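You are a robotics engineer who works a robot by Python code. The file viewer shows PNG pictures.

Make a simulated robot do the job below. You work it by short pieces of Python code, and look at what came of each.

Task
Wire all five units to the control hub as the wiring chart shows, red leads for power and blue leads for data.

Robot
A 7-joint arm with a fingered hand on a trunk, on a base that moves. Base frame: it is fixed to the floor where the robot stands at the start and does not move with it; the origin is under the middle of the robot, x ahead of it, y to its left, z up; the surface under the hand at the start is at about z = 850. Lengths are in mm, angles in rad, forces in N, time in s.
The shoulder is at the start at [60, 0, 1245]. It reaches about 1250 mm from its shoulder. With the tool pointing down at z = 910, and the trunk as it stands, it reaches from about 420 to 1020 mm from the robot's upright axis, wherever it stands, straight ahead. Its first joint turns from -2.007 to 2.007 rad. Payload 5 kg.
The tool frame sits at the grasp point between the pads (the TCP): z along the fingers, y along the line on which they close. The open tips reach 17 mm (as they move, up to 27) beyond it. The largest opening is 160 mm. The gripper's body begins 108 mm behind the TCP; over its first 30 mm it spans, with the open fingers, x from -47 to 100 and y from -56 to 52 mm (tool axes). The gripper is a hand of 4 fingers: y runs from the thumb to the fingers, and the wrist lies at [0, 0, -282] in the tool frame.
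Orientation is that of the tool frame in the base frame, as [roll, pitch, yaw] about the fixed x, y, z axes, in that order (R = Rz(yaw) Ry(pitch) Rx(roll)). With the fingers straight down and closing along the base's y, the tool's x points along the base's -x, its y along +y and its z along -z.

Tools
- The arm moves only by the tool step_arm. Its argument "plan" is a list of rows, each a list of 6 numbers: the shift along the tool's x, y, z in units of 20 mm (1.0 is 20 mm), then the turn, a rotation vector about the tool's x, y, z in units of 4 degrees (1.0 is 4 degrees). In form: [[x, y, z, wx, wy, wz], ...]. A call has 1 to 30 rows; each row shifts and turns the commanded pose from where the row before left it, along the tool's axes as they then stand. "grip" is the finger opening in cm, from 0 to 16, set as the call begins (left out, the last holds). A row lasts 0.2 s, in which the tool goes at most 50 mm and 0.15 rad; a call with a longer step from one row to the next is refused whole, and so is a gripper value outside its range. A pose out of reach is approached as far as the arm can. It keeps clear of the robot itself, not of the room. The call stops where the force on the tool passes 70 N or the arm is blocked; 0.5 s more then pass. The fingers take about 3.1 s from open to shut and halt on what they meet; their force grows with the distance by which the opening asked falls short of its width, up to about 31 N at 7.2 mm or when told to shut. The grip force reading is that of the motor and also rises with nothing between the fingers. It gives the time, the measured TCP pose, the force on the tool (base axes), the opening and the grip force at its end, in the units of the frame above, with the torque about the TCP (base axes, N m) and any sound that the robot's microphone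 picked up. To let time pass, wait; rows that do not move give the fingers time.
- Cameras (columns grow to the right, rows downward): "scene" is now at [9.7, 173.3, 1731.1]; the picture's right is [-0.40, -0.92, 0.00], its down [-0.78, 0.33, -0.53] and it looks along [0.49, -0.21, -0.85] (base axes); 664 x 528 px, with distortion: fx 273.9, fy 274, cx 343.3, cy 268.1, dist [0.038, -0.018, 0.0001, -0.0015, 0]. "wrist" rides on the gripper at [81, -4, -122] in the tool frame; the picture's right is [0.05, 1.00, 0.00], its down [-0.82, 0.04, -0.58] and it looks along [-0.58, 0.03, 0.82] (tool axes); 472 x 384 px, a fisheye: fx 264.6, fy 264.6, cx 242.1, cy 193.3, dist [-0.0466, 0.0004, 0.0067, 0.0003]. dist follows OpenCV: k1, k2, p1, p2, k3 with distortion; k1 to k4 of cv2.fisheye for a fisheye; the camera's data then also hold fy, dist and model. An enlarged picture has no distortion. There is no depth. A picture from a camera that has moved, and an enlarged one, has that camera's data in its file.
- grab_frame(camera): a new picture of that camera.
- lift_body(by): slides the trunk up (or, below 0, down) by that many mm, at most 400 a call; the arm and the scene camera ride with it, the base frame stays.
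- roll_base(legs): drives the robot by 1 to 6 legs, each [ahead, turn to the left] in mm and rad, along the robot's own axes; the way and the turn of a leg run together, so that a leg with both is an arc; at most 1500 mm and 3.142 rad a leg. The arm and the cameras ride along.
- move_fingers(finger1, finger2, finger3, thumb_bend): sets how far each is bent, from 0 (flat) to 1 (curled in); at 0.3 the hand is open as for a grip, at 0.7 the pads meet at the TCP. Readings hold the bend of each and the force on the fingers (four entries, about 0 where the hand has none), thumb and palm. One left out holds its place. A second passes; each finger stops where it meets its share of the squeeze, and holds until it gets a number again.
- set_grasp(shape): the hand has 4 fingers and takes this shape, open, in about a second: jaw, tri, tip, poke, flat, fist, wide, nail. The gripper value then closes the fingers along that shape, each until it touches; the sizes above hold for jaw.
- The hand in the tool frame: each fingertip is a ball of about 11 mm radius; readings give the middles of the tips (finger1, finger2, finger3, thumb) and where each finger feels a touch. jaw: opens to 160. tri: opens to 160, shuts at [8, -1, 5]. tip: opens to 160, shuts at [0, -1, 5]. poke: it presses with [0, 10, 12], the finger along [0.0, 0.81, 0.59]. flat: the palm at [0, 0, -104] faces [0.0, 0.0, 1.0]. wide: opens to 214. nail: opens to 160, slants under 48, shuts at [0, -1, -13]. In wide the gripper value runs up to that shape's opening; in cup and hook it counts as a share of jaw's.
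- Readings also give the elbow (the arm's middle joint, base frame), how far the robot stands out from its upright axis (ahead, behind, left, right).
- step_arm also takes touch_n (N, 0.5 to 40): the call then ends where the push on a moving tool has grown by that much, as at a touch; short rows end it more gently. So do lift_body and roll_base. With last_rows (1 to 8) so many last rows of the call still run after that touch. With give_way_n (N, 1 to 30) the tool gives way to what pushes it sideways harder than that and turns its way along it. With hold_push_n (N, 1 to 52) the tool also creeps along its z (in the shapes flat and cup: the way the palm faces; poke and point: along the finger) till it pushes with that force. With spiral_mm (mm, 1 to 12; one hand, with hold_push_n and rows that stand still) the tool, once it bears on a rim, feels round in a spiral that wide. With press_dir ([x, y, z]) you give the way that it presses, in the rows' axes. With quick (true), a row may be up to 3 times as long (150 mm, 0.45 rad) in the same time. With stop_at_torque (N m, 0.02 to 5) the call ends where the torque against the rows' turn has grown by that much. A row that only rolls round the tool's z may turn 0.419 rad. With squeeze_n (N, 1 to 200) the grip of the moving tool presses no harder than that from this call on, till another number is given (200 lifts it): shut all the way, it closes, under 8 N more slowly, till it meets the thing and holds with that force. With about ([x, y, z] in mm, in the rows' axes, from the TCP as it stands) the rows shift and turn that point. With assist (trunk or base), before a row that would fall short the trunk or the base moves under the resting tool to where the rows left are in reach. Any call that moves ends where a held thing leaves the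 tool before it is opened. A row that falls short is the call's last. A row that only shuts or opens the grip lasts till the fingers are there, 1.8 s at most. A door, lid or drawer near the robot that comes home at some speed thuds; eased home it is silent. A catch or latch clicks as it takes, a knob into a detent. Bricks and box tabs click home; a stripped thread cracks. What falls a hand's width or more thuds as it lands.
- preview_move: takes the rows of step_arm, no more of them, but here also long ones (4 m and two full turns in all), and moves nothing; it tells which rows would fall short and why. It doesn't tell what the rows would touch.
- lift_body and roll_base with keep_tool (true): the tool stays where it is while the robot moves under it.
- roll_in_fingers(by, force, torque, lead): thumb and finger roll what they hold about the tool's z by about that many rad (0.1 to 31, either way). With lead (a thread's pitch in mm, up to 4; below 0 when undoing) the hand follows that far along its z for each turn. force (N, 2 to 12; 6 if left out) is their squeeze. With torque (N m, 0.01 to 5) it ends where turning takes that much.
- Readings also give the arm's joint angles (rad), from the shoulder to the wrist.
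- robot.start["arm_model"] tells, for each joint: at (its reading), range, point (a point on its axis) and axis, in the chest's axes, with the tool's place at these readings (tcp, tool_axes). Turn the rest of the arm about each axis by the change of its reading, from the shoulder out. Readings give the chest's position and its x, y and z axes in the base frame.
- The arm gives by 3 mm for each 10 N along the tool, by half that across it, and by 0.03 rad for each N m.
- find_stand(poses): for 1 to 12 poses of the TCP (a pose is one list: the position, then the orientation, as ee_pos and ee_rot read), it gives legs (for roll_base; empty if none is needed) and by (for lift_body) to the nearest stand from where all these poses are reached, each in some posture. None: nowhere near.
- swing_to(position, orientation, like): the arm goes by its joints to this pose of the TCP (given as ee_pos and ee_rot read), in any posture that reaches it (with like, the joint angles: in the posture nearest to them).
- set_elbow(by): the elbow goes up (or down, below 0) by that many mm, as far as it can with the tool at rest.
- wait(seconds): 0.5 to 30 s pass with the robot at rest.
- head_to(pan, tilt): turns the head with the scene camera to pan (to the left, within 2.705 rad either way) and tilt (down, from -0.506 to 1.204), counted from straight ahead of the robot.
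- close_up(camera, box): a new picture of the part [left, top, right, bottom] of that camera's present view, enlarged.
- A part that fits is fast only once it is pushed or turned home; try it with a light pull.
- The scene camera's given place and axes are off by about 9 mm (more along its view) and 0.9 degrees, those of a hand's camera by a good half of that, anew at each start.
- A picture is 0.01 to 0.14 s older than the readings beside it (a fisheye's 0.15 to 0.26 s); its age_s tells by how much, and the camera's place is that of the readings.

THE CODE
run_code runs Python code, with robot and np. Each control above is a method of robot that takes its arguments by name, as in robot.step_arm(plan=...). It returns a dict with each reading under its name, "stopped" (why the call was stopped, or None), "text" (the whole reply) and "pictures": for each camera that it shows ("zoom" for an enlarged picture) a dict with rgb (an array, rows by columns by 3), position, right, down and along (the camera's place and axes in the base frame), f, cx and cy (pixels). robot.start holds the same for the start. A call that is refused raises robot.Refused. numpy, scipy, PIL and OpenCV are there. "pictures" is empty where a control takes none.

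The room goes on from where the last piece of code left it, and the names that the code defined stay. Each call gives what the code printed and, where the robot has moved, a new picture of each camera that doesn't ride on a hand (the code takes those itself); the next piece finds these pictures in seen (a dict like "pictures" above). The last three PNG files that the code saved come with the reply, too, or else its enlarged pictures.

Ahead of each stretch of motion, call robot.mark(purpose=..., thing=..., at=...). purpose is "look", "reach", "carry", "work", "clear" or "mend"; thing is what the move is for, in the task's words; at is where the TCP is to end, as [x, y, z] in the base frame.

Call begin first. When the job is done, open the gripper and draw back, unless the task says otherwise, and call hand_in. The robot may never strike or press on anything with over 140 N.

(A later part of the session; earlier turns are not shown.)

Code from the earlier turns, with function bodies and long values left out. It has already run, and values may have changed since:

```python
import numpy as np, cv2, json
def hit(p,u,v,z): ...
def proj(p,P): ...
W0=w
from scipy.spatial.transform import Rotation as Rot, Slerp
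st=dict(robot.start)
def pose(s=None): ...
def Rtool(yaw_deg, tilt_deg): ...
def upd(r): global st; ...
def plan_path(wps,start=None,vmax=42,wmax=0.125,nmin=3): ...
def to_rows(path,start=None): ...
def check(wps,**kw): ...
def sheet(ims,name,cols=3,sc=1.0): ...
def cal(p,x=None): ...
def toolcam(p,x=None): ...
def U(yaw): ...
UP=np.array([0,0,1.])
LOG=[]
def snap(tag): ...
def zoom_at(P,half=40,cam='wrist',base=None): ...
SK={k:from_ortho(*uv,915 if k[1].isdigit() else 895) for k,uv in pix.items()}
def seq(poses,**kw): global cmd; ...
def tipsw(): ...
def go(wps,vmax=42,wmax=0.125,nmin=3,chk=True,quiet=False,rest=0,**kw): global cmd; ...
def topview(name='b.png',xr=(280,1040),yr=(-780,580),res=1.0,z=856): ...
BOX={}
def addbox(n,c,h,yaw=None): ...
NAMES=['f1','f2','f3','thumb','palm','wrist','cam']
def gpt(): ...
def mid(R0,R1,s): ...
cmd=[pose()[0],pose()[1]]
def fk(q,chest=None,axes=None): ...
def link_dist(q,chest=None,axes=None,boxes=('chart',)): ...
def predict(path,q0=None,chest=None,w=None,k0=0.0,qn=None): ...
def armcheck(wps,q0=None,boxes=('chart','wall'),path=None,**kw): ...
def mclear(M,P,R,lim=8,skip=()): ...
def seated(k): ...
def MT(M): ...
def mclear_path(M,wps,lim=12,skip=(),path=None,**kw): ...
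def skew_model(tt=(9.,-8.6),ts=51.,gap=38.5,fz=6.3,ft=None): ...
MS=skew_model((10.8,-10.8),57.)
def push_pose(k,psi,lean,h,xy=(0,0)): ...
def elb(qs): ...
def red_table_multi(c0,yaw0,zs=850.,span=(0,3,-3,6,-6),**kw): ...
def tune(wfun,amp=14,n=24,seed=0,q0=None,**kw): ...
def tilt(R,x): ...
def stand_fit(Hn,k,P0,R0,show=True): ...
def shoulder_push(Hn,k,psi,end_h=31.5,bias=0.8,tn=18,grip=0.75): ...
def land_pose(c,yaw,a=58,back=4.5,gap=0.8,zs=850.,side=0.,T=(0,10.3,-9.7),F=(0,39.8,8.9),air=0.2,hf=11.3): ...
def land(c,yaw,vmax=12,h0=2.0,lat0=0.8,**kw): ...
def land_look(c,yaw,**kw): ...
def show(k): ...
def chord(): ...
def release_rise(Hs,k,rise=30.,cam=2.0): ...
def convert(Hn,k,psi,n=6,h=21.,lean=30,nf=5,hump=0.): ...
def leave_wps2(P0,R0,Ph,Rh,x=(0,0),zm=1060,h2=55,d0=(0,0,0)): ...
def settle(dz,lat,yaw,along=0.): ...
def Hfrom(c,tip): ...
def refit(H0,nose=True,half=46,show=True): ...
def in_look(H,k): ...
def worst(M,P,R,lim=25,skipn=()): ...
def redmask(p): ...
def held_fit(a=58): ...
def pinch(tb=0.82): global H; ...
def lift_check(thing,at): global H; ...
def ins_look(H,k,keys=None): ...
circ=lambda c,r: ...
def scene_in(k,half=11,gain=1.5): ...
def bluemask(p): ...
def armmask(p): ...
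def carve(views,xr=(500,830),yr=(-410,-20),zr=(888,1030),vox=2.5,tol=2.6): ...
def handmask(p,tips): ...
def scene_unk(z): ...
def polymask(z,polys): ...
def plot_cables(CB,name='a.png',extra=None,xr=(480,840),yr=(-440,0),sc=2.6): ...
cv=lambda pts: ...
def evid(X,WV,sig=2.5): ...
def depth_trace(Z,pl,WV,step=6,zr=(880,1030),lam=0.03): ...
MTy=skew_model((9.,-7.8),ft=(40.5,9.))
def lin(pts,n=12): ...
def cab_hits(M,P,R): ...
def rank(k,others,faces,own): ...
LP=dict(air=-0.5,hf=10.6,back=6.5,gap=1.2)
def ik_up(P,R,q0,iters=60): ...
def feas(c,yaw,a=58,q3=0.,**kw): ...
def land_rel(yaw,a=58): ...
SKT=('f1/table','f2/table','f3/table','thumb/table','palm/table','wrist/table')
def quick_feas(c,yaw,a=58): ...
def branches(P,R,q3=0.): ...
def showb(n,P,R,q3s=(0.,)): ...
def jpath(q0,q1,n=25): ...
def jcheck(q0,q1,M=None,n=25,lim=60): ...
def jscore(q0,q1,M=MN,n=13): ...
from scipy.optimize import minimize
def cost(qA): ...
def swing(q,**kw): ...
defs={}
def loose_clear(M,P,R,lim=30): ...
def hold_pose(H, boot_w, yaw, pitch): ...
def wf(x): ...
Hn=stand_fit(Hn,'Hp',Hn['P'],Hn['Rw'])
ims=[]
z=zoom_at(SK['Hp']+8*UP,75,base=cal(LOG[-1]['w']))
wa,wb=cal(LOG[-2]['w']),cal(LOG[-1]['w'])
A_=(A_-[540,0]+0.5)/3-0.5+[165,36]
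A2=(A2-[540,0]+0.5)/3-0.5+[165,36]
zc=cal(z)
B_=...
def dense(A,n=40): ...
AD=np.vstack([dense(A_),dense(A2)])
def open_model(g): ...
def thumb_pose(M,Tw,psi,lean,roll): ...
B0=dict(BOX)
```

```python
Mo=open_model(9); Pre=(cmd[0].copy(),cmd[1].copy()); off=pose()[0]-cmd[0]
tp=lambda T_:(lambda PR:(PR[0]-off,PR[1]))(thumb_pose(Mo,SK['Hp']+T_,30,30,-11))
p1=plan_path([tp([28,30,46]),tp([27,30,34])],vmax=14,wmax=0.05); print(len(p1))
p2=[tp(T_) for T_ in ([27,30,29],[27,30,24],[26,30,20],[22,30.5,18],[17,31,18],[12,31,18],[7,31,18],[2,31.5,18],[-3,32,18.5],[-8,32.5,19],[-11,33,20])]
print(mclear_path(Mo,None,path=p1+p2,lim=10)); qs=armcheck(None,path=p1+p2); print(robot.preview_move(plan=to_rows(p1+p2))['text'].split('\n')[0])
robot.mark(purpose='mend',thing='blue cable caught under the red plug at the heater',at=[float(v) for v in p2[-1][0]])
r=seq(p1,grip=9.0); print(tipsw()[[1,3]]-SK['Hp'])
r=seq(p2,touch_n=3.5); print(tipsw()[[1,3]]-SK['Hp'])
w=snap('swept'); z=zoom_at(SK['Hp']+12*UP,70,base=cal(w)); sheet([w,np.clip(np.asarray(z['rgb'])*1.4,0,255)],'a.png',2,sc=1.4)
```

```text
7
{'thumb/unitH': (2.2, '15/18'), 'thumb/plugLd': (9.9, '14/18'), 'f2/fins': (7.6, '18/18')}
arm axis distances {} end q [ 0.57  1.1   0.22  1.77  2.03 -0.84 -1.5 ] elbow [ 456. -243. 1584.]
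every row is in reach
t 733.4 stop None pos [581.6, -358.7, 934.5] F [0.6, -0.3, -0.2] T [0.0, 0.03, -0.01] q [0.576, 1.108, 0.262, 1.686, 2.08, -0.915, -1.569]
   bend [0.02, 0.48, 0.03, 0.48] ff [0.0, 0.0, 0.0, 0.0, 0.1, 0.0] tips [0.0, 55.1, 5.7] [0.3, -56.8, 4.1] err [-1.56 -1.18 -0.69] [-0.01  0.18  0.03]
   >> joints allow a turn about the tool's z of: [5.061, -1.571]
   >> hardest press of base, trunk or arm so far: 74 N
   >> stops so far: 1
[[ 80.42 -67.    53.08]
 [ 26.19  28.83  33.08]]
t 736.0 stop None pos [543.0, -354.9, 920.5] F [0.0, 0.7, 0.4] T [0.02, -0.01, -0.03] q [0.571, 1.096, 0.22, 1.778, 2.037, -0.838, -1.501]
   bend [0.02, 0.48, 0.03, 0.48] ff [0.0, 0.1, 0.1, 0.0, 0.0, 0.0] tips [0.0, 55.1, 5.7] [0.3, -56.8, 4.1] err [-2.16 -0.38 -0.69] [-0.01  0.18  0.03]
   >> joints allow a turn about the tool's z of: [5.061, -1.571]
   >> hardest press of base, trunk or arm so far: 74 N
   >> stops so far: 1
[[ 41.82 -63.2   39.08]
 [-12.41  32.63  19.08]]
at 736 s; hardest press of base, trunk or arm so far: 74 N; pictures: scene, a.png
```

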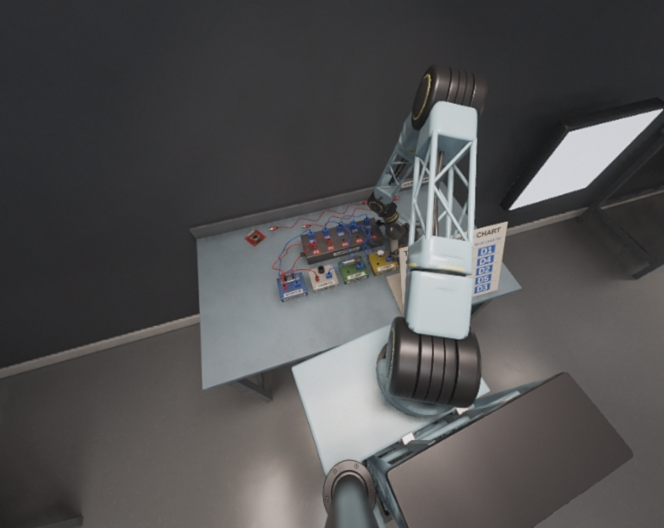

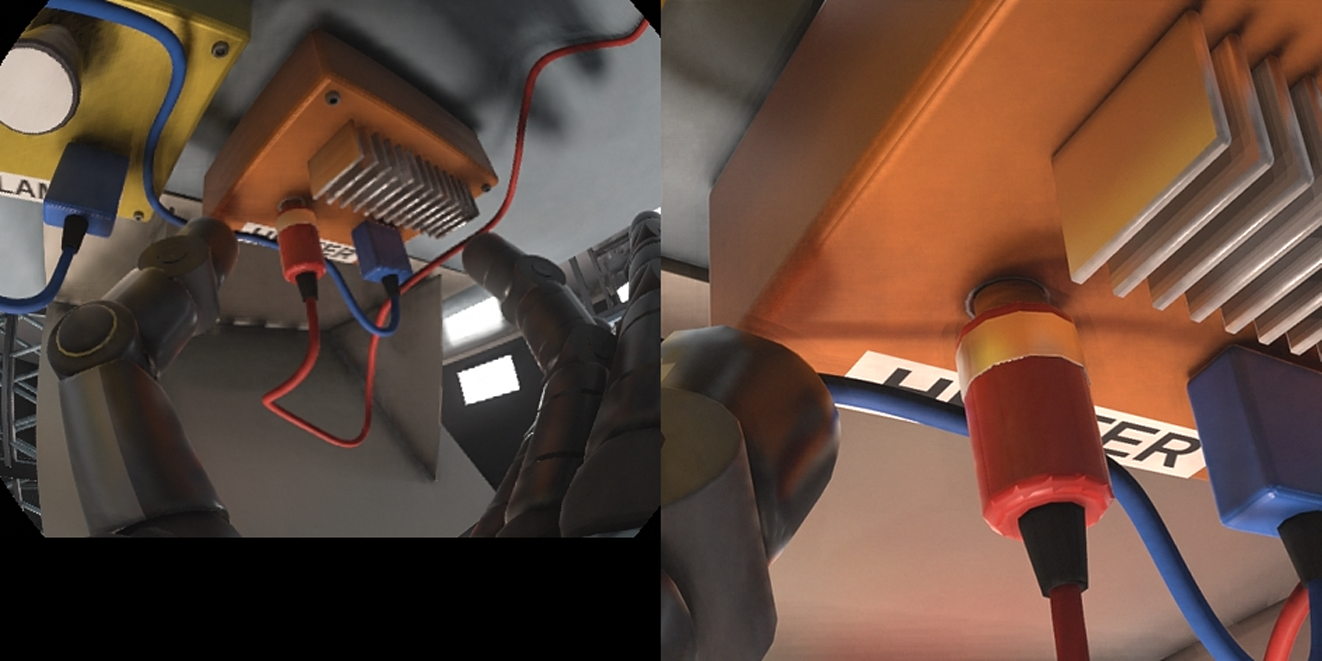

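```python
p3=[tp(T_) for T_ in ([-11,33,24],[-11,33,31],[-11,33,40])]
r=seq(p3)
robot.mark(purpose='work',thing='press the red plug home in the heater power socket',at=[float(v) for v in push_pose('Hp',30,30,31.)[0]])
p4=plan_path([tp([-9,36,50]),Pre],vmax=8,wmax=0.045); print(len(p4))
r=seq(p4+[p4[-1]]*2,grip=2.0)
Hn=stand_fit(Hn,'Hp',Hn['P'],Hn['Rw'],show=False); w=LOG[-1]['w']; z=zoom_at(SK['Hp']+12*UP,60,base=cal(w)); sheet([w,Hn['im'],np.clip(np.asarray(z['rgb'])*1.4,0,255)],'a.png',3)
```

```text
t 737.1 stop None pos [543.7, -354.9, 942.3] F [0.4, 0.1, 0.3] T [0.02, -0.02, -0.01] q [0.579, 1.061, 0.232, 1.796, 2.051, -0.853, -1.518]
   bend [0.02, 0.48, 0.03, 0.48] ff [0.0, 0.1, 0.1, 0.0, 0.1, 0.1] tips [0.0, 55.1, 5.7] [0.3, -56.8, 4.1] err [-1.46 -0.38  1.11] [ 0.08  0.22 -0.03]
   >> joints allow a turn about the tool's z of: [5.061, -1.571]
   >> hardest press of base, trunk or arm so far: 74 N
   >> stops so far: 1
7
t 739.0 stop None pos [530.0, -343.8, 943.5] F [0.08, 0.04, -0.2] T [-0.02, -0.01, 0.01] q [0.684, 1.08, 0.33, 1.747, 2.182, -0.948, -1.751]
   bend [0.02, 0.66, 0.0, 0.65] ff [0.0, 0.0, 0.0, 0.1, 0.1, 0.0] tips [-0.7, 19.4, 6.5] [0.0, -22.5, 4.4] err [-2.32  0.36 -1.29] [-0.38 -0.19 -0.07]
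   >> joints allow a turn about the tool's z of: [5.236, -1.396]
   >> hardest press of base, trunk or arm so far: 74 N
   >> stops so far: 1
score -568 mouth [-0.5 -2.1] top [-0.1 -3.5 30.5] top if on socket [ 1.2 -2.6 31.6] tips mid [ 0.8 -4.  51.9] lean [ 0.7 -2.6]
at 739 s; hardest press of base, trunk or arm so far: 74 N; pictures: scene, a.png
```

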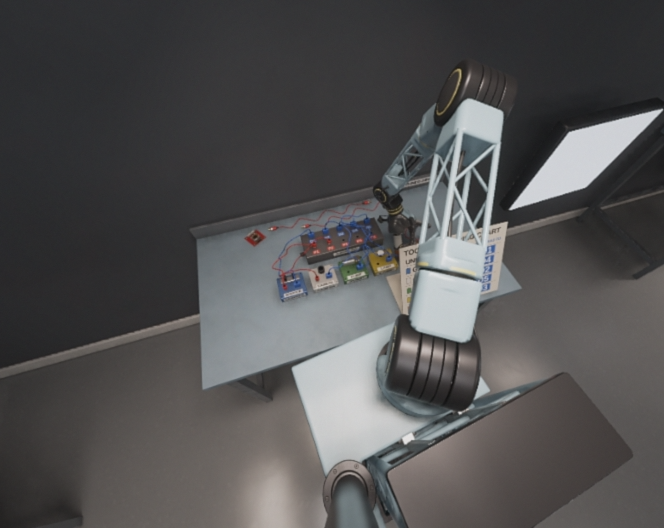

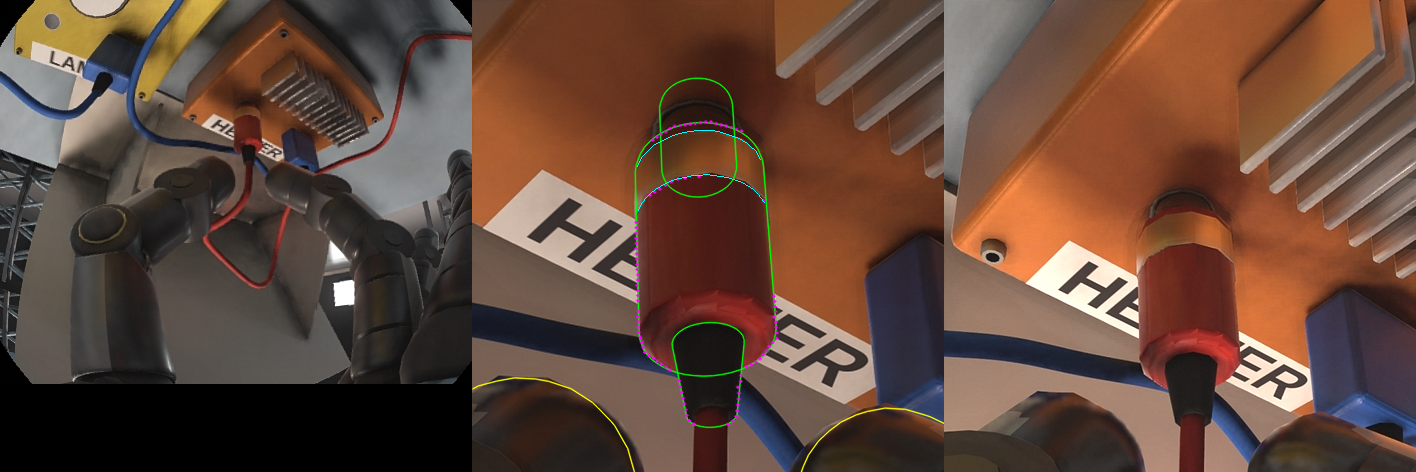

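```python
r=shoulder_push(Hn,'Hp',30,end_h=29.8,bias=0.3)
```

```text
t 741.2 stop None pos [532.1, -341.9, 927.2] F [-0.4, -0.9, 11.1] T [0.0, 0.03, 0.0] q [0.667, 1.117, 0.314, 1.723, 2.183, -0.942, -1.749]
   bend [0.21, 0.71, 0.21, 0.68] ff [0.1, 12.3, 0.0, 0.0, 11.7, 0.0] tips [0.2, 10.2, 3.9] [-0.4, -13.8, 3.9] err [-0.45 -0.56  4.54] [-0.2   0.51 -0.19]
   >> touch: [-, [1.8, 3.9, 8.6], -, [1.1, -6.3, 6.8]]
   >> joints allow a turn about the tool's z of: [5.236, -1.396]
   >> hardest press of base, trunk or arm so far: 74 N
   >> stops so far: 1
tips mid [ 3.6 -1.4 36.9]
contacts [array([ 5.3, -5.9, 31.8]), array([ 0.5,  3.1, 33.8])]
at 741 s; hardest press of base, trunk or arm so far: 74 N; pictures: scene, a.png
```

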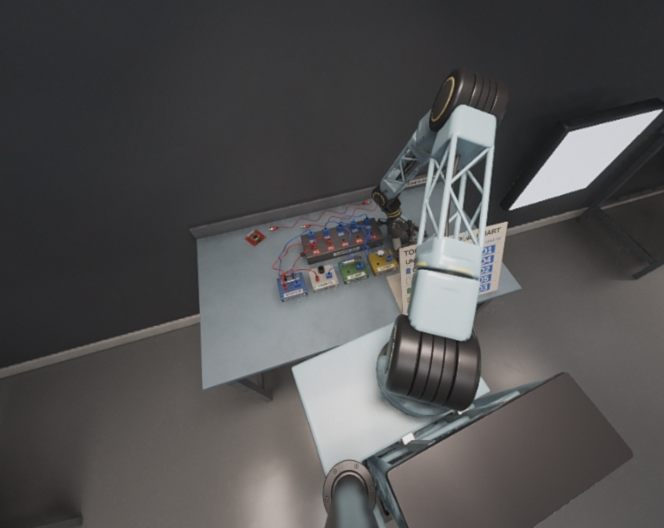

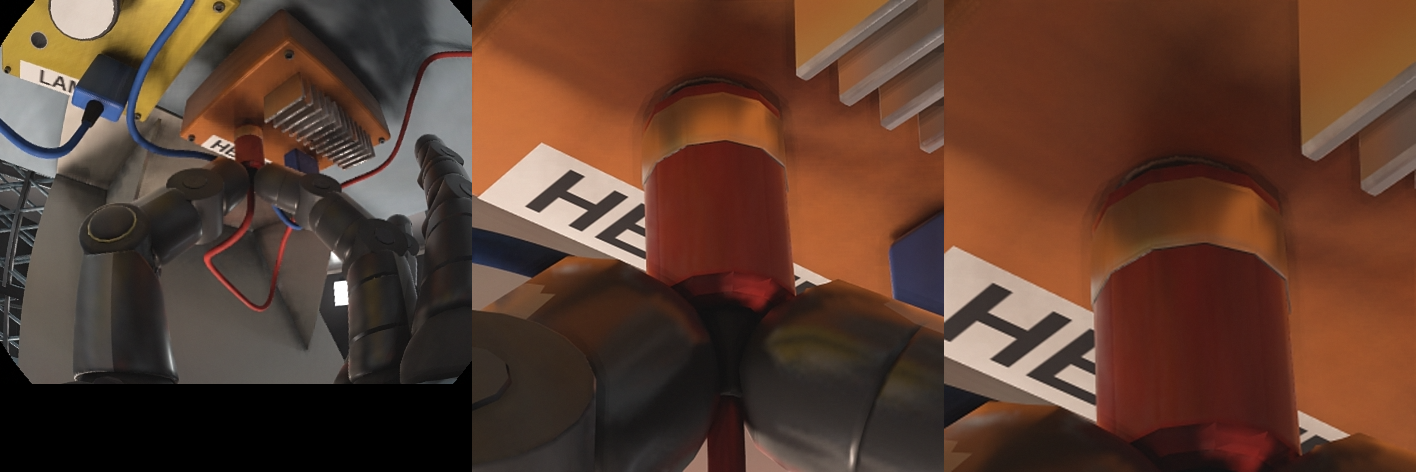

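```python
p0,R0=cmd[0].copy(),cmd[1]; r=seq([(p0-UP*1.4*i,R0) for i in range(1,4)],touch_n=11)
P,R=pose(); print('tips mid',(P+R@gpt()-SK['Hp']).round(1))
w=snap('pushed Hp'); sheet([w,zoom_at(SK['Hp']+18*UP,46,base=cal(w)),zoom_at(SK['Hp']+3*UP,24,base=cal(w))],'a.png',3)
```

```text
t 742.3 stop None pos [531.4, -341.6, 924.7] F [-2.5, 0.8, 20.5] T [-0.01, 0.07, 0.03] q [0.667, 1.122, 0.314, 1.717, 2.182, -0.942, -1.747]
   bend [0.19, 0.71, 0.19, 0.68] ff [0.0, 10.1, 0.0, 0.0, 10.4, 0.0] tips [0.2, 11.1, 3.2] [-0.1, -15.0, 3.3] err [-1.15 -0.26  6.24] [-0.32  0.5  -0.19]
   >> touch: [-, [2.0, 5.0, 8.3], -, [1.6, -6.6, 8.1]]
   >> joints allow a turn about the tool's z of: [5.236, -1.396]
   >> heard: snap
   >> hardest press of base, trunk or arm so far: 74 N
   >> stops so far: 1
tips mid [ 3.2 -0.7 34.9]
at 742 s; hardest press of base, trunk or arm so far: 74 N; pictures: scene, a.png
```

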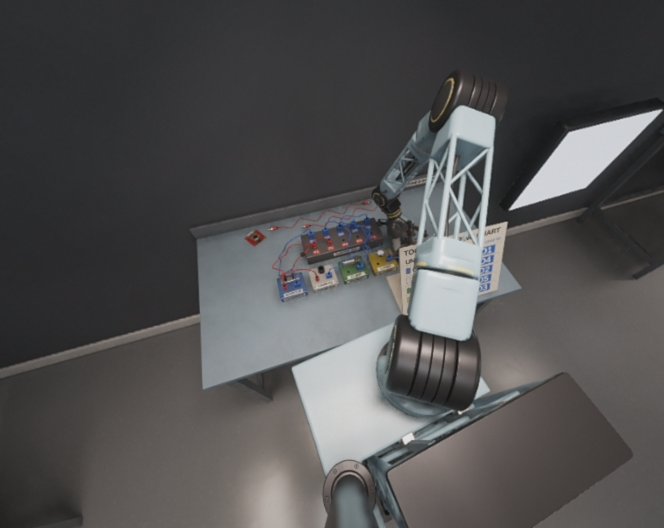

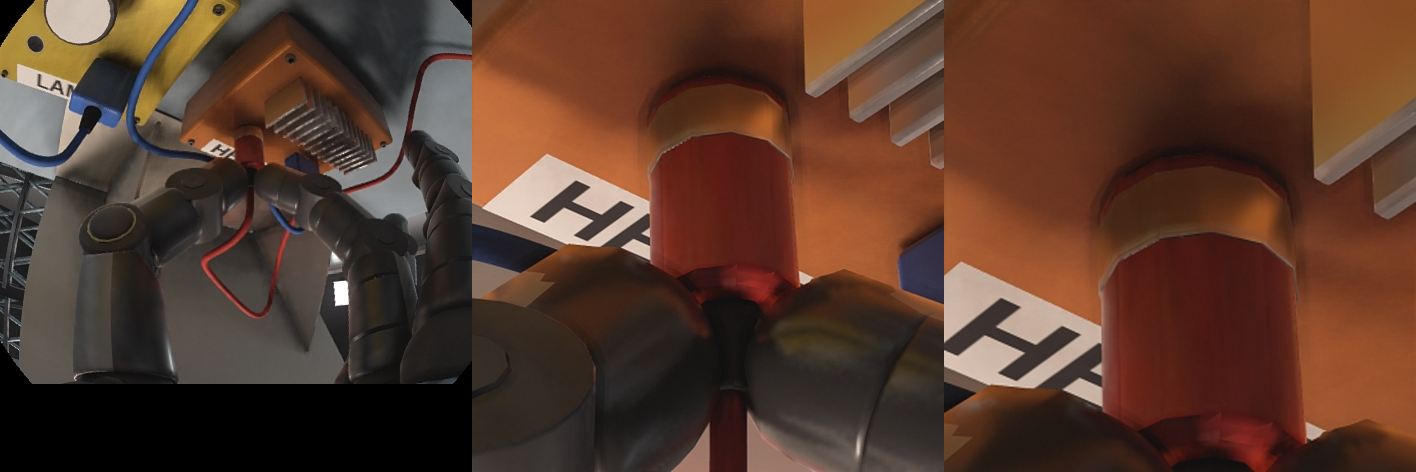

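```python
BOX.clear(); BOX.update(B0); seated('Hp'); BOX.pop('looseR5r',None)
T_=topview('b.png',xr=(520,1000),yr=(-760,-100),res=0.7)
sheet([LOG[-1]['w']],'a.png',1,sc=1.6)
```

```text
at 742 s; hardest press of base, trunk or arm so far: 74 N; pictures: b.png, a.png
```

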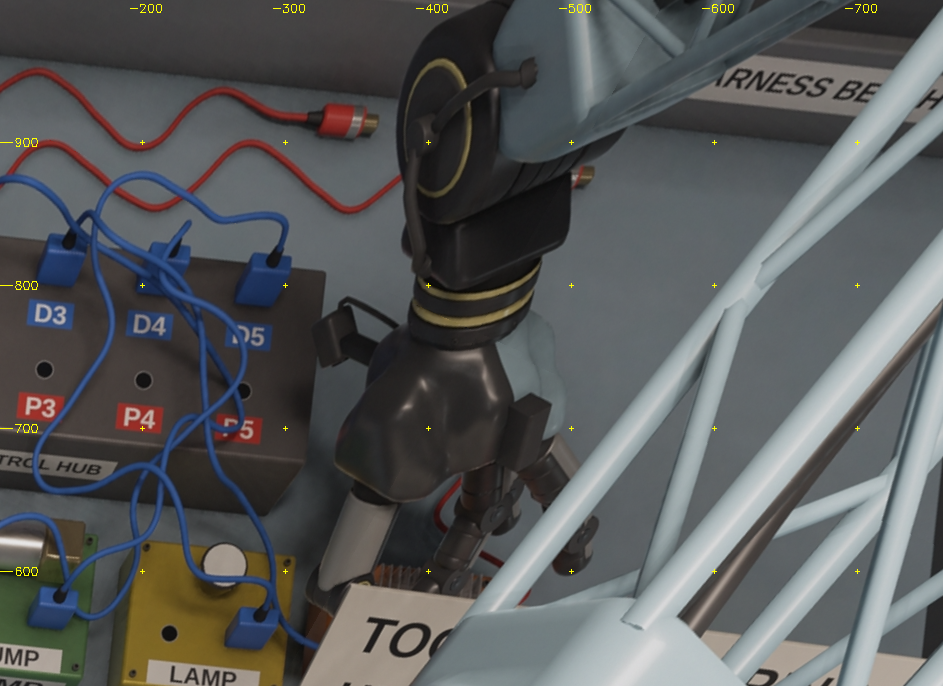

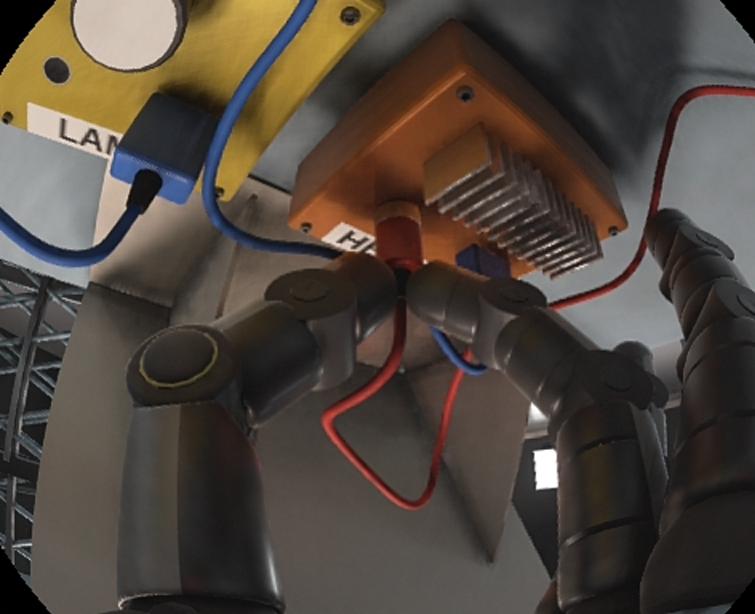

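```python
p0,R0=cmd[0].copy(),cmd[1]
Pup=p0+UP*9+UP*50-R0[:,2]*60; lp=[(p0+UP*u_,R0) for u_ in (2,4.5,9)]; lp=lp+plan_path([(p0+UP*20-R0[:,2]*18,R0),(Pup,R0)],start=lp[-1],vmax=30); qup=predict(lp)[-1]; print(len(lp),qup.round(2),Pup.round())
Pl,Rl=land_pose(np.array([771,-410,858.4]),75,**LP); print(Pl.round()); showb('l pick',Pl,Rl,q3s=(-0.4,0,0.4))
Phl=Pl+UP*34+10*U(165)
def cost(qA):
    dev,sink,cl,L,cab,path=jscore(qup,qA,n=11); pA=path[-1][0]
    return L+np.linalg.norm(pA-Phl)+200*Rot.from_matrix(path[-1][1].T@Rl).magnitude()+8*max(0,60-cl)+8*max(0,50-cab)+8*max(0,dev-160)+8*max(0,sink-30)+3000*max(0,0.5-qA[5])+100*abs(qA[2])+5*max(0,985-pA[2])
x0=branches(Pl+UP*150,Rl,0.)[0]; print(x0.round(2),cost(x0),np.round(jscore(qup,x0)[:5]))
o=minimize(cost,x0,method='Nelder-Mead',options=dict(maxfev=300,initial_simplex=np.vstack([x0,x0-0.15*np.eye(7)])))
qA=o.x; r_=jscore(qup,qA); print(o.fun,qA.round(2),np.round(r_[:5]),fk(qA)[2].round()); path=jcheck(qup,qA,lim=90); print(np.array([p for p,_ in path[::3]]).round())
```

```text
8 [ 0.68  0.96  0.39  1.75  2.27 -1.05 -1.82] [ 559. -326. 1029.]
[ 747. -399.  855.]
l pick     [ 0.62  1.59 -0.4   1.08  1.67  1.41 -1.31] [-1.47 -1.41  1.83] 124 fore/chart
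l pick     [ 0.84  1.54  0.    1.08  1.27  1.17 -1.28] [-1.87 -1.17  1.86] 101 fore/chart
l pick     [ 1.06  1.59  0.4   1.08  0.82  0.96 -1.14] [-2.32 -0.96  2.  ] 65 fore/chart
[ 0.84  1.26  0.    1.33  1.26  1.18 -1.25] 737.6036749584215 [ 65.  46.  51. 415. 105.]
442.9304380712724 [ 0.86  1.03  0.11  1.82  1.61  0.6  -1.53] [ 54.  30.  59. 227. 103.] [ 691. -364.  985.]
dev 54 zmin 955 {'wdrum/chart': (80, 24), 'fore/chart': (115, 24)} {'thumb/gussetL': (76.5, '1/25'), 'f2/bootHp': (81.6, '3/25'), 'thumb/bootHp': (67.8, '4/25'), 'thumb/plugHp': (74.9, '5/25'), 'f2/fins': (72.3, '6/25'), 'thumb/fins': (59.3, '7/25'), 'f2/bootHd': (84.3, '4/25'), 'thumb/bootHd': (76.9, '5/25'), 'f2/plugHp': (89.0, '4/25'), 'f2/plugHd': (89.3, '4/25'), 'thumb/plugHd': (79.6, '5/25'), 'f2/unitH': (83.1, '7/25'), 'thumb/unitH': (70.2, '8/25'), 'thumb/hub': (76.3, '24/25'), 'thumb/table': (80.4, '15/25'), 'f2/table': (89.2, '15/25'), 'wrist/chart': (60.0, '25/25')}
[[ 559. -326. 1029.]
 [ 588. -356. 1000.]
 [ 617. -379.  978.]
 [ 644. -395.  964.]
 [ 667. -403.  957.]
 [ 684. -403.  955.]
 [ 695. -396.  960.]
 [ 697. -382.  970.]
 [ 691. -364.  985.]]
at 742 s; hardest press of base, trunk or arm so far: 74 N; pictures: none, as the robot has not moved
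```

```python
def armmin(q0,q1,n=7): return min(min(link_dist(q,boxes=('chart','wall')).values()) for q in jpath(q0,q1,n))
def cost(qA):
    dev,sink,cl,L,cab,path=jscore(qup,qA,n=11); pA=path[-1][0]
    return L+np.linalg.norm(pA-Phl)+200*Rot.from_matrix(path[-1][1].T@Rl).magnitude()+8*max(0,60-cl)+8*max(0,50-cab)+8*max(0,dev-160)+8*max(0,sink-35)+3000*max(0,0.6-qA[5])+100*abs(qA[2]+0.15)+5*max(0,1000-pA[2])+8*max(0,120-armmin(qup,qA))
x0=branches(Pl+UP*170+[0,-20,0],Rl,-0.2)[0]
o=minimize(cost,x0,method='Nelder-Mead',options=dict(maxfev=300,initial_simplex=np.vstack([x0,x0-0.15*np.eye(7)])))
qA=o.x; r_=jscore(qup,qA); print(o.fun,qA.round(2),np.round(r_[:5]),fk(qA)[2].round()); path=jcheck(qup,qA,lim=70); print(np.array([p for p,_ in path[::3]]).round())
PA,RA=fk(qA)[2:4]; print(proj(toolcam(W0),np.array([RA.T@(np.array(x)-PA) for x in ([771,-410,858],[720,-450,858],[820,-380,858],[700,-380,858])])).round())
```

```text
496.2504317294774 [ 0.75  1.02 -0.02  1.69  1.4   0.63 -1.36] [ 46.  23.  75. 268. 105.] [ 710. -405. 1000.]
dev 46 zmin 977 {'wdrum/chart': (124, 24)} {}
[[ 559. -326. 1029.]
 [ 597. -368. 1004.]
 [ 635. -403.  988.]
 [ 670. -428.  980.]
 [ 698. -442.  977.]
 [ 718. -445.  979.]
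 [ 728. -439.  984.]
 [ 725. -425.  990.]
 [ 710. -405. 1000.]]
[[245. 153.]
 [235. 212.]
 [259. 107.]
 [177. 175.]]
at 742 s; hardest press of base, trunk or arm so far: 74 N; pictures: none, as the robot has not moved
```

```python
robot.mark(purpose='clear',thing='red plug seated in the heater',at=[float(v) for v in Pup])
r=seq(lp,grip=2.2,squeeze_n=30)
w1=snap('left Hp')
print(np.round(jscore(np.array(st['joint angles']),qA)[:5]))
robot.mark(purpose='reach',thing='red lead of the heater, other plug',at=[float(v) for v in Pl])
r=swing(qA)
w=snap('over l'); sheet([w1,w],'a.png',2,sc=1.4)
T_=topview('b.png',xr=(520,1000),yr=(-760,-100),res=0.7)
```

```text
t 744.4 stop None pos [557.1, -326.0, 1029.3] F [-0.6, -0.2, 0.1] T [-0.02, -0.02, -0.01] q [0.682, 0.963, 0.393, 1.752, 2.272, -1.061, -1.815]
   bend [0.01, 0.64, 0.01, 0.64] ff [0.0, 0.0, 0.0, 0.1, 0.0, 0.0] tips [-0.2, 22.2, 6.0] [0.6, -24.2, 3.4] err [-1.43  0.34 -0.12] [-0.19  0.18 -0.05]
   >> joints allow a turn about the tool's z of: [5.236, -1.396]
   >> hardest press of base, trunk or arm so far: 74 N
   >> stops so far: 1
[ 46.  22.  74. 269. 105.]
t 748.6 stop None pos [709.1, -404.9, 997.3] F [-0.2, 0.3, 0.4] T [-0.01, 0.0, -0.02] q [0.761, 1.016, -0.009, 1.693, 1.393, 0.62, -1.36]
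   bend [0.01, 0.64, 0.01, 0.64] ff [0.0, 0.0, 0.1, 0.0, 0.0, 0.1] tips [-0.2, 22.2, 6.0] [0.6, -24.2, 3.4] err [0. 0. 0.] [0. 0. 0.]
   >> hardest press of base, trunk or arm so far: 74 N
   >> stops so far: 1
at 749 s; hardest press of base, trunk or arm so far: 74 N; pictures: scene, a.png, b.png
```

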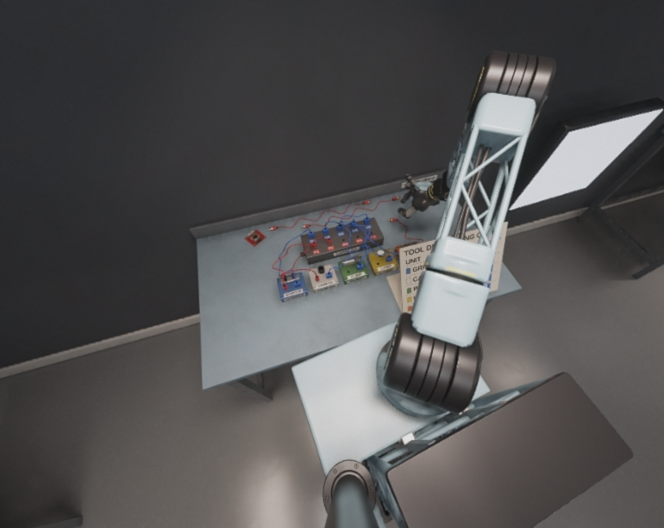

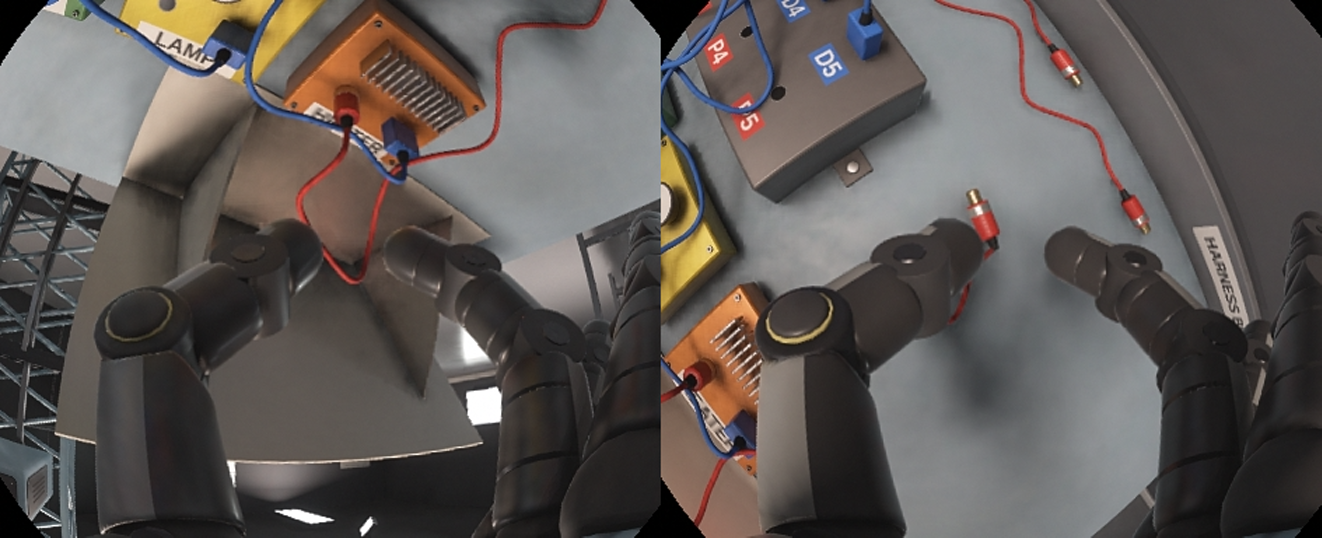

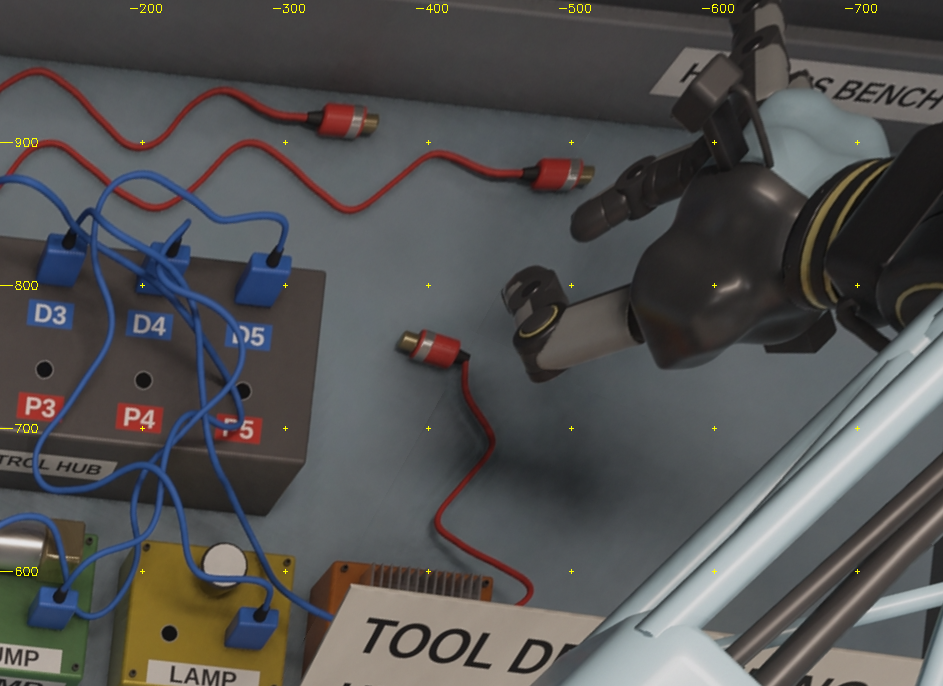

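```python
cl,yl,Hq=red_table_multi(np.array([755,-405,858.4]),75); sheet([Hq['im']],'a.png',1)
cabR=dense(np.array([[751,-425,858],[735,-425,856],[715,-433,853],[693,-445,852],[675,-438,852],[640,-407,852],[625,-412,852],[595,-468,852]],float),12)
def cab_clear(M,P,R,C):
    pts=M['pt']@R.T+P; d=np.linalg.norm(pts[:,None]-C[None],axis=2).min(1)-M['rad']-2; return {NAMES[k]:round(float(d[M['ks']==k].min()),1) for k in np.unique(M['ks']) if d[M['ks']==k].min()<15}
for bk in (6.5,5):
    Pl,Rl=land_pose(cl,yl,**dict(LP,back=bk)); print(bk,Pl.round(1),cab_clear(MS,Pl,Rl,cabR),worst(MTy,Pl,Rl,lim=60,skipn=SKT),loose_clear(MS,Pl,Rl,60))
Pl,Rl=land_pose(cl,yl,**LP); Phl=Pl+UP*32+10*U(yl+90); P0,R0=cmd
def wf(x): return [(Phl+UP*42+0.25*(P0-Phl)*[1,1,0],tilt(mid(R0,Rl,0.8),x)),(Phl,Rl)]
wps,qs=tune(wf,amp=10); print(np.array(qs).round(2)); print(check(wps),mclear_path(MS,wps,lim=30))
showb('pick',Pl,Rl,q3s=(-0.4,-0.2,0))
```

```text
[(162, [753.8, -402.5, 856.4], np.float64(72.6)), (162, [753.8, -402.5, 856.4], np.float64(72.6)), (162, [753.8, -402.5, 856.4], np.float64(72.6)), (162, [753.8, -402.4, 856.4], np.float64(72.6))]
6.5 [ 730.4 -390.1  855.1] {'f2': 6.5, 'thumb': 8.9, 'palm': 11.0} (31.4, 'palm/unitH') {'looseR4r': (49.0, 'f3')}
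5 [ 730.9 -388.7  855.1] {'f2': 7.0, 'thumb': 10.2, 'palm': 10.8} (30.9, 'palm/unitH') {'looseR4r': (48.6, 'f3')}
cost 2.16 x [0. 0.] end q [ 0.91  1.43  0.08  1.29  1.26  1.09 -1.36] arm dist 87 plain cost 2.16
[[ 0.78  1.05  0.    1.67  1.38  0.67 -1.37]
 [ 0.82  1.11  0.02  1.61  1.36  0.76 -1.38]
 [ 0.86  1.19  0.04  1.54  1.33  0.86 -1.39]
 [ 0.89  1.28  0.06  1.44  1.3   0.97 -1.38]
 [ 0.91  1.38  0.07  1.35  1.27  1.05 -1.37]
 [ 0.91  1.43  0.08  1.29  1.26  1.09 -1.36]]
every row is in reach {'palm/unitH': (29.8, '6/6')}
pick       [ 0.61  1.55 -0.4   1.2   1.71  1.41 -1.37] [-1.43 -1.41  1.77] 113 fore/chart
pick       [ 0.73  1.51 -0.2   1.2   1.52  1.27 -1.38] [-1.62 -1.27  1.76] 102 fore/chart
pick       [ 0.85  1.5   0.    1.2   1.33  1.14 -1.36] [-1.81 -1.14  1.78] 89 fore/chart
at 749 s; hardest press of base, trunk or arm so far: 74 N; pictures: scene, a.png
```

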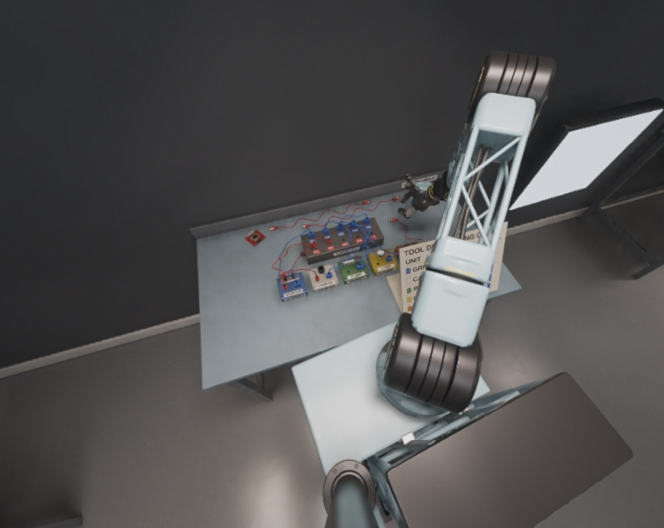

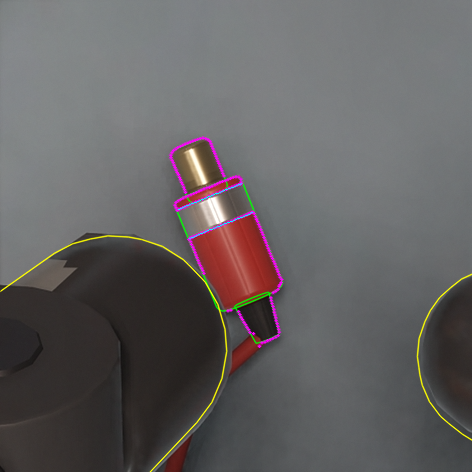

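```python
LPl=dict(LP,side=7,back=5.2); Pl,Rl=land_pose(cl,yl,**LPl); Phl=Pl+UP*32+10*U(yl+90); print(cab_clear(MS,Pl,Rl,cabR))
wps=wf((0,0)); qs=armcheck(wps+[(Pl,Rl)]); t_=check(wps); print(t_); assert t_.startswith('every')
r=upd(robot.move_fingers(finger1=0,finger3=0,thumb_bend=0.82,finger2=0.485))
r=go(wps,vmax=36,rest=1); print(link_dist(np.array(st['joint angles'])))
w=snap('hover R5l'); cl,yl,Hq=red_table_multi(cl,yl); sheet([w,Hq['im']],'a.png',2)
```

```text
{'f2': 8.6, 'thumb': 7.3}
arm axis distances {'wdrum/chart': (94, '3/7'), 'fore/chart': (94, '7/7')} end q [ 0.88  1.54  0.05  1.08  1.15  1.19 -1.28] elbow [ 381. -384. 1365.]
every row is in reach
t 751.9 stop None pos [719.7, -388.8, 887.8] F [-0.1, 0.0, 0.0] T [-0.01, -0.01, -0.04] q [0.899, 1.464, 0.065, 1.176, 1.138, 1.173, -1.295]
   bend [0.0, 0.48, 0.0, 0.82] ff [0.0, 0.1, 0.0, 0.0, 0.0, 0.0] tips [0.0, 53.2, 5.6] [0.3, 11.4, -10.3] err [ 0.69 -0.19  0.7 ] [ 0.26  0.2  -0.16]
   >> joints allow a turn about the tool's z of: [4.363, -2.443]
   >> hardest press of base, trunk or arm so far: 74 N
   >> stops so far: 1
{'upper/chart': 325, 'elbow/chart': 282, 'fore/chart': 101, 'wdrum/chart': 156}
[(47, [753.7, -402.5, 858.0], np.float64(72.9)), (47, [753.7, -402.5, 858.0], np.float64(72.7)), (47, [753.7, -402.5, 858.0], np.float64(72.7)), (38, [749.4, -404.1, 863.2], np.float64(72.5))]
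at 752 s; hardest press of base, trunk or arm so far: 74 N; pictures: scene, a.png
```

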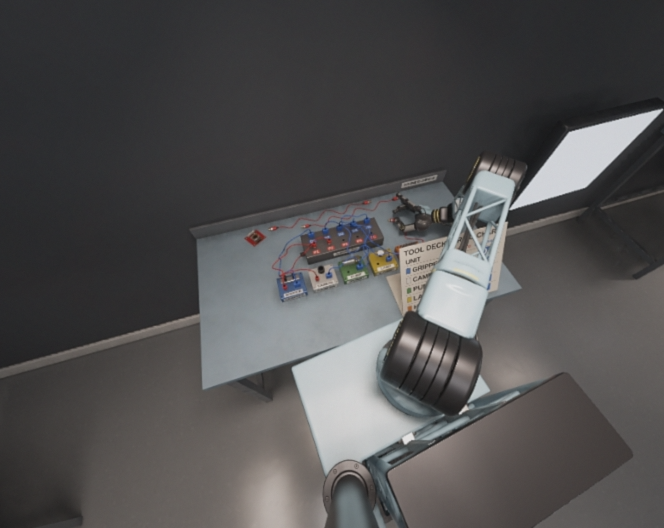

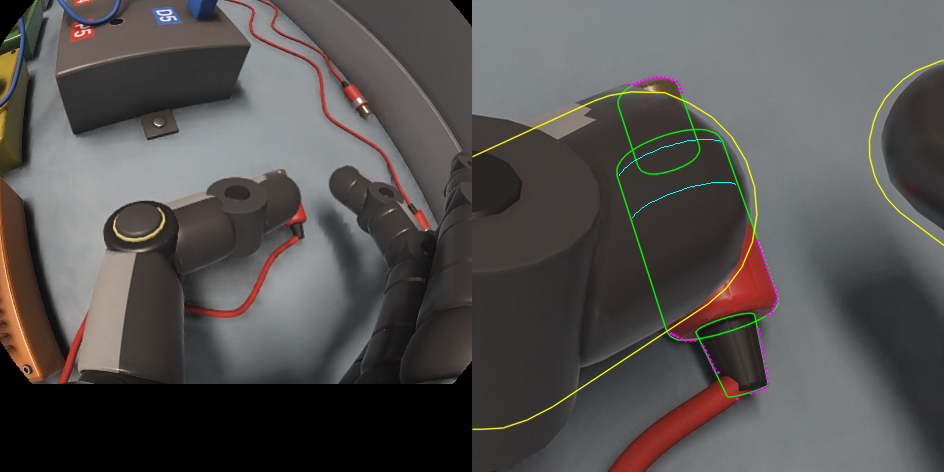

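```python
r=land(cl,yl,h0=1.6,**LPl)
cl2,yl2=land_look(cl,yl)
```

```text
clearance {'f2/table': 1.5, 'f3/table': 6.5, 'thumb/table': 0.6}
t 753.4 stop None pos [728.4, -392.4, 857.7] F [0.1, 0.3, 1.0] T [-0.02, -0.03, -0.03] q [0.883, 1.529, 0.051, 1.087, 1.143, 1.194, -1.281]
   bend [0.0, 0.48, 0.0, 0.82] ff [0.0, 0.1, 0.1, 0.1, 0.0, 0.0] tips [0.0, 53.2, 5.6] [0.3, 11.4, -10.3] err [ 1.44 -1.03  1.71] [ 0.24 -0.11 -0.25]
   >> joints allow a turn about the tool's z of: [4.189, -2.443]
   >> hardest press of base, trunk or arm so far: 74 N
   >> stops so far: 1
t 754.3 stop None pos [728.3, -392.0, 854.4] F [-0.2, -0.8, 4.4] T [0.0, -0.01, -0.01] q [0.883, 1.532, 0.052, 1.084, 1.143, 1.192, -1.285]
   bend [0.0, 0.48, 0.0, 0.83] ff [0.1, 0.1, 0.0, 0.1, 4.0, 0.0] tips [0.0, 53.2, 5.6] [0.2, 9.6, -9.8] err [ 1.28 -1.06  1.01] [ 0.13 -0.09 -0.14]
   >> touch: [-, -, -, [-8.4, 5.5, -1.7]]
   >> joints allow a turn about the tool's z of: [4.189, -2.443]
   >> hardest press of base, trunk or arm so far: 74 N
   >> stops so far: 1
nail over table -1.1 closed finger z 10.1 tips z [67.9 14.9 17.4 11.5]
red: c [-1.37 29.09  5.53] tip [11.44 22.79 25.69] axis [ 0.52 -0.26  0.82] med 0.30 [64, 39, 27] [20, 25] ring 
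   lying at [ 755.01 -404.39  857.83] yaw 72.1 pitch -0.3
1 along -5.3 lat -22.5 up 7.1
3 along -6.7 lat 23.6 up 3.7
at 754 s; hardest press of base, trunk or arm so far: 74 N; pictures: scene, a.png
```

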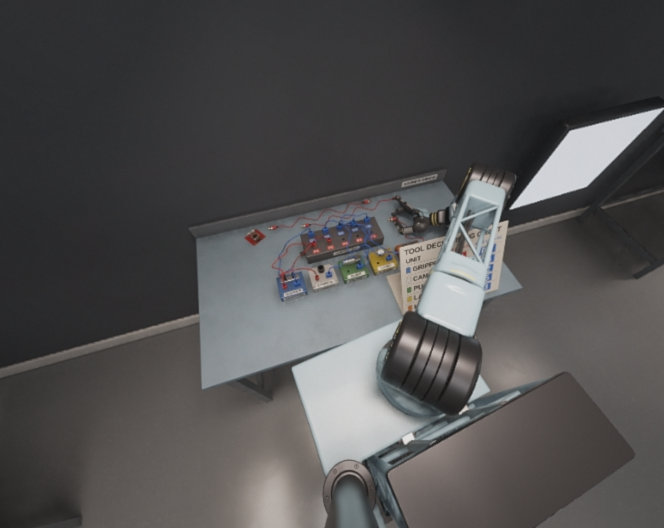

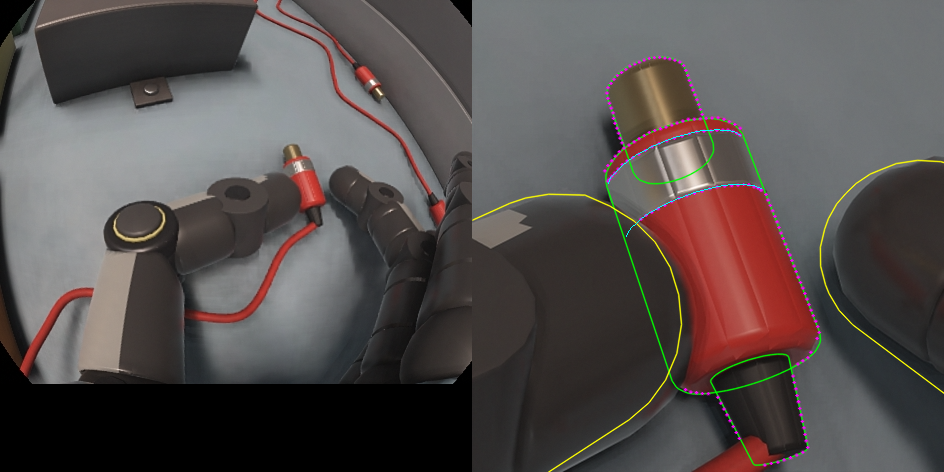

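```python
r=settle(-0.9,-1.3,yl2)
if st['finger forces'][4]<2.6: ok=pinch()
```

```text
t 755.2 stop None pos [730.1, -394.2, 857.7] F [-0.1, -1.4, 6.2] T [-0.03, -0.01, 0.01] q [0.883, 1.532, 0.052, 1.08, 1.143, 1.194, -1.281]
   bend [0.0, 0.48, 0.0, 0.8] ff [0.0, 0.0, 0.1, 0.0, 6.7, 0.0] tips [0.0, 53.2, 5.6] [0.7, 6.1, -8.2] err [ 1.84 -2.87  3.41] [ 0.15 -0.34 -0.18]
   >> touch: [-, -, -, [-8.4, 5.0, 4.4]]
   >> joints allow a turn about the tool's z of: [4.189, -2.443]
   >> hardest press of base, trunk or arm so far: 74 N
   >> stops so far: 1
tips z [71.6 18.4 21.  13.6]
at 755 s; hardest press of base, trunk or arm so far: 74 N; pictures: scene
```

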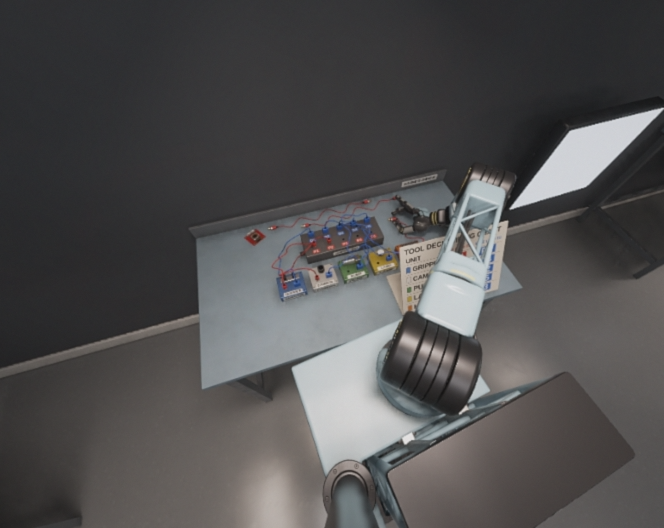

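```python
p0,R0=cmd[0].copy(),cmd[1]; print(p0)
r=seq([(p0+UP*h,R0) for h in (2.2,4.0,4.0,2.4,1.1)]); print('tips z',(tipsw()[:,2]-850).round(1))
cl2,yl2=land_look(cl2,yl2)
```

```text
[ 728.26 -391.33  854.29]
t 756.7 stop None pos [730.5, -392.7, 855.2] F [0.8, 0.2, -0.1] T [0.0, -0.03, 0.02] q [0.881, 1.532, 0.054, 1.08, 1.141, 1.192, -1.279]
   bend [0.0, 0.48, 0.0, 0.82] ff [0.0, 0.1, 0.1, 0.0, 0.0, 0.0] tips [0.0, 53.2, 5.6] [-0.3, 10.9, -10.5] err [ 2.24 -1.37 -0.19] [ 0.31 -0.06 -0.15]
   >> joints allow a turn about the tool's z of: [4.189, -2.443]
   >> hardest press of base, trunk or arm so far: 74 N
   >> stops so far: 1
tips z [68.5 15.6 17.8 12.5]
red: c [-1.82 27.01  4.61] tip [10.99 20.69 24.76] axis [ 0.52 -0.26  0.82] med 0.25 [60, 39, 26] [17, 25] ring 
   lying at [ 754.95 -404.86  858.11] yaw 72.2 pitch -0.2
1 along -4.9 lat -24.7 up 7.5
3 along -7.4 lat 20.4 up 4.4
at 757 s; hardest press of base, trunk or arm so far: 74 N; pictures: scene, a.png
```

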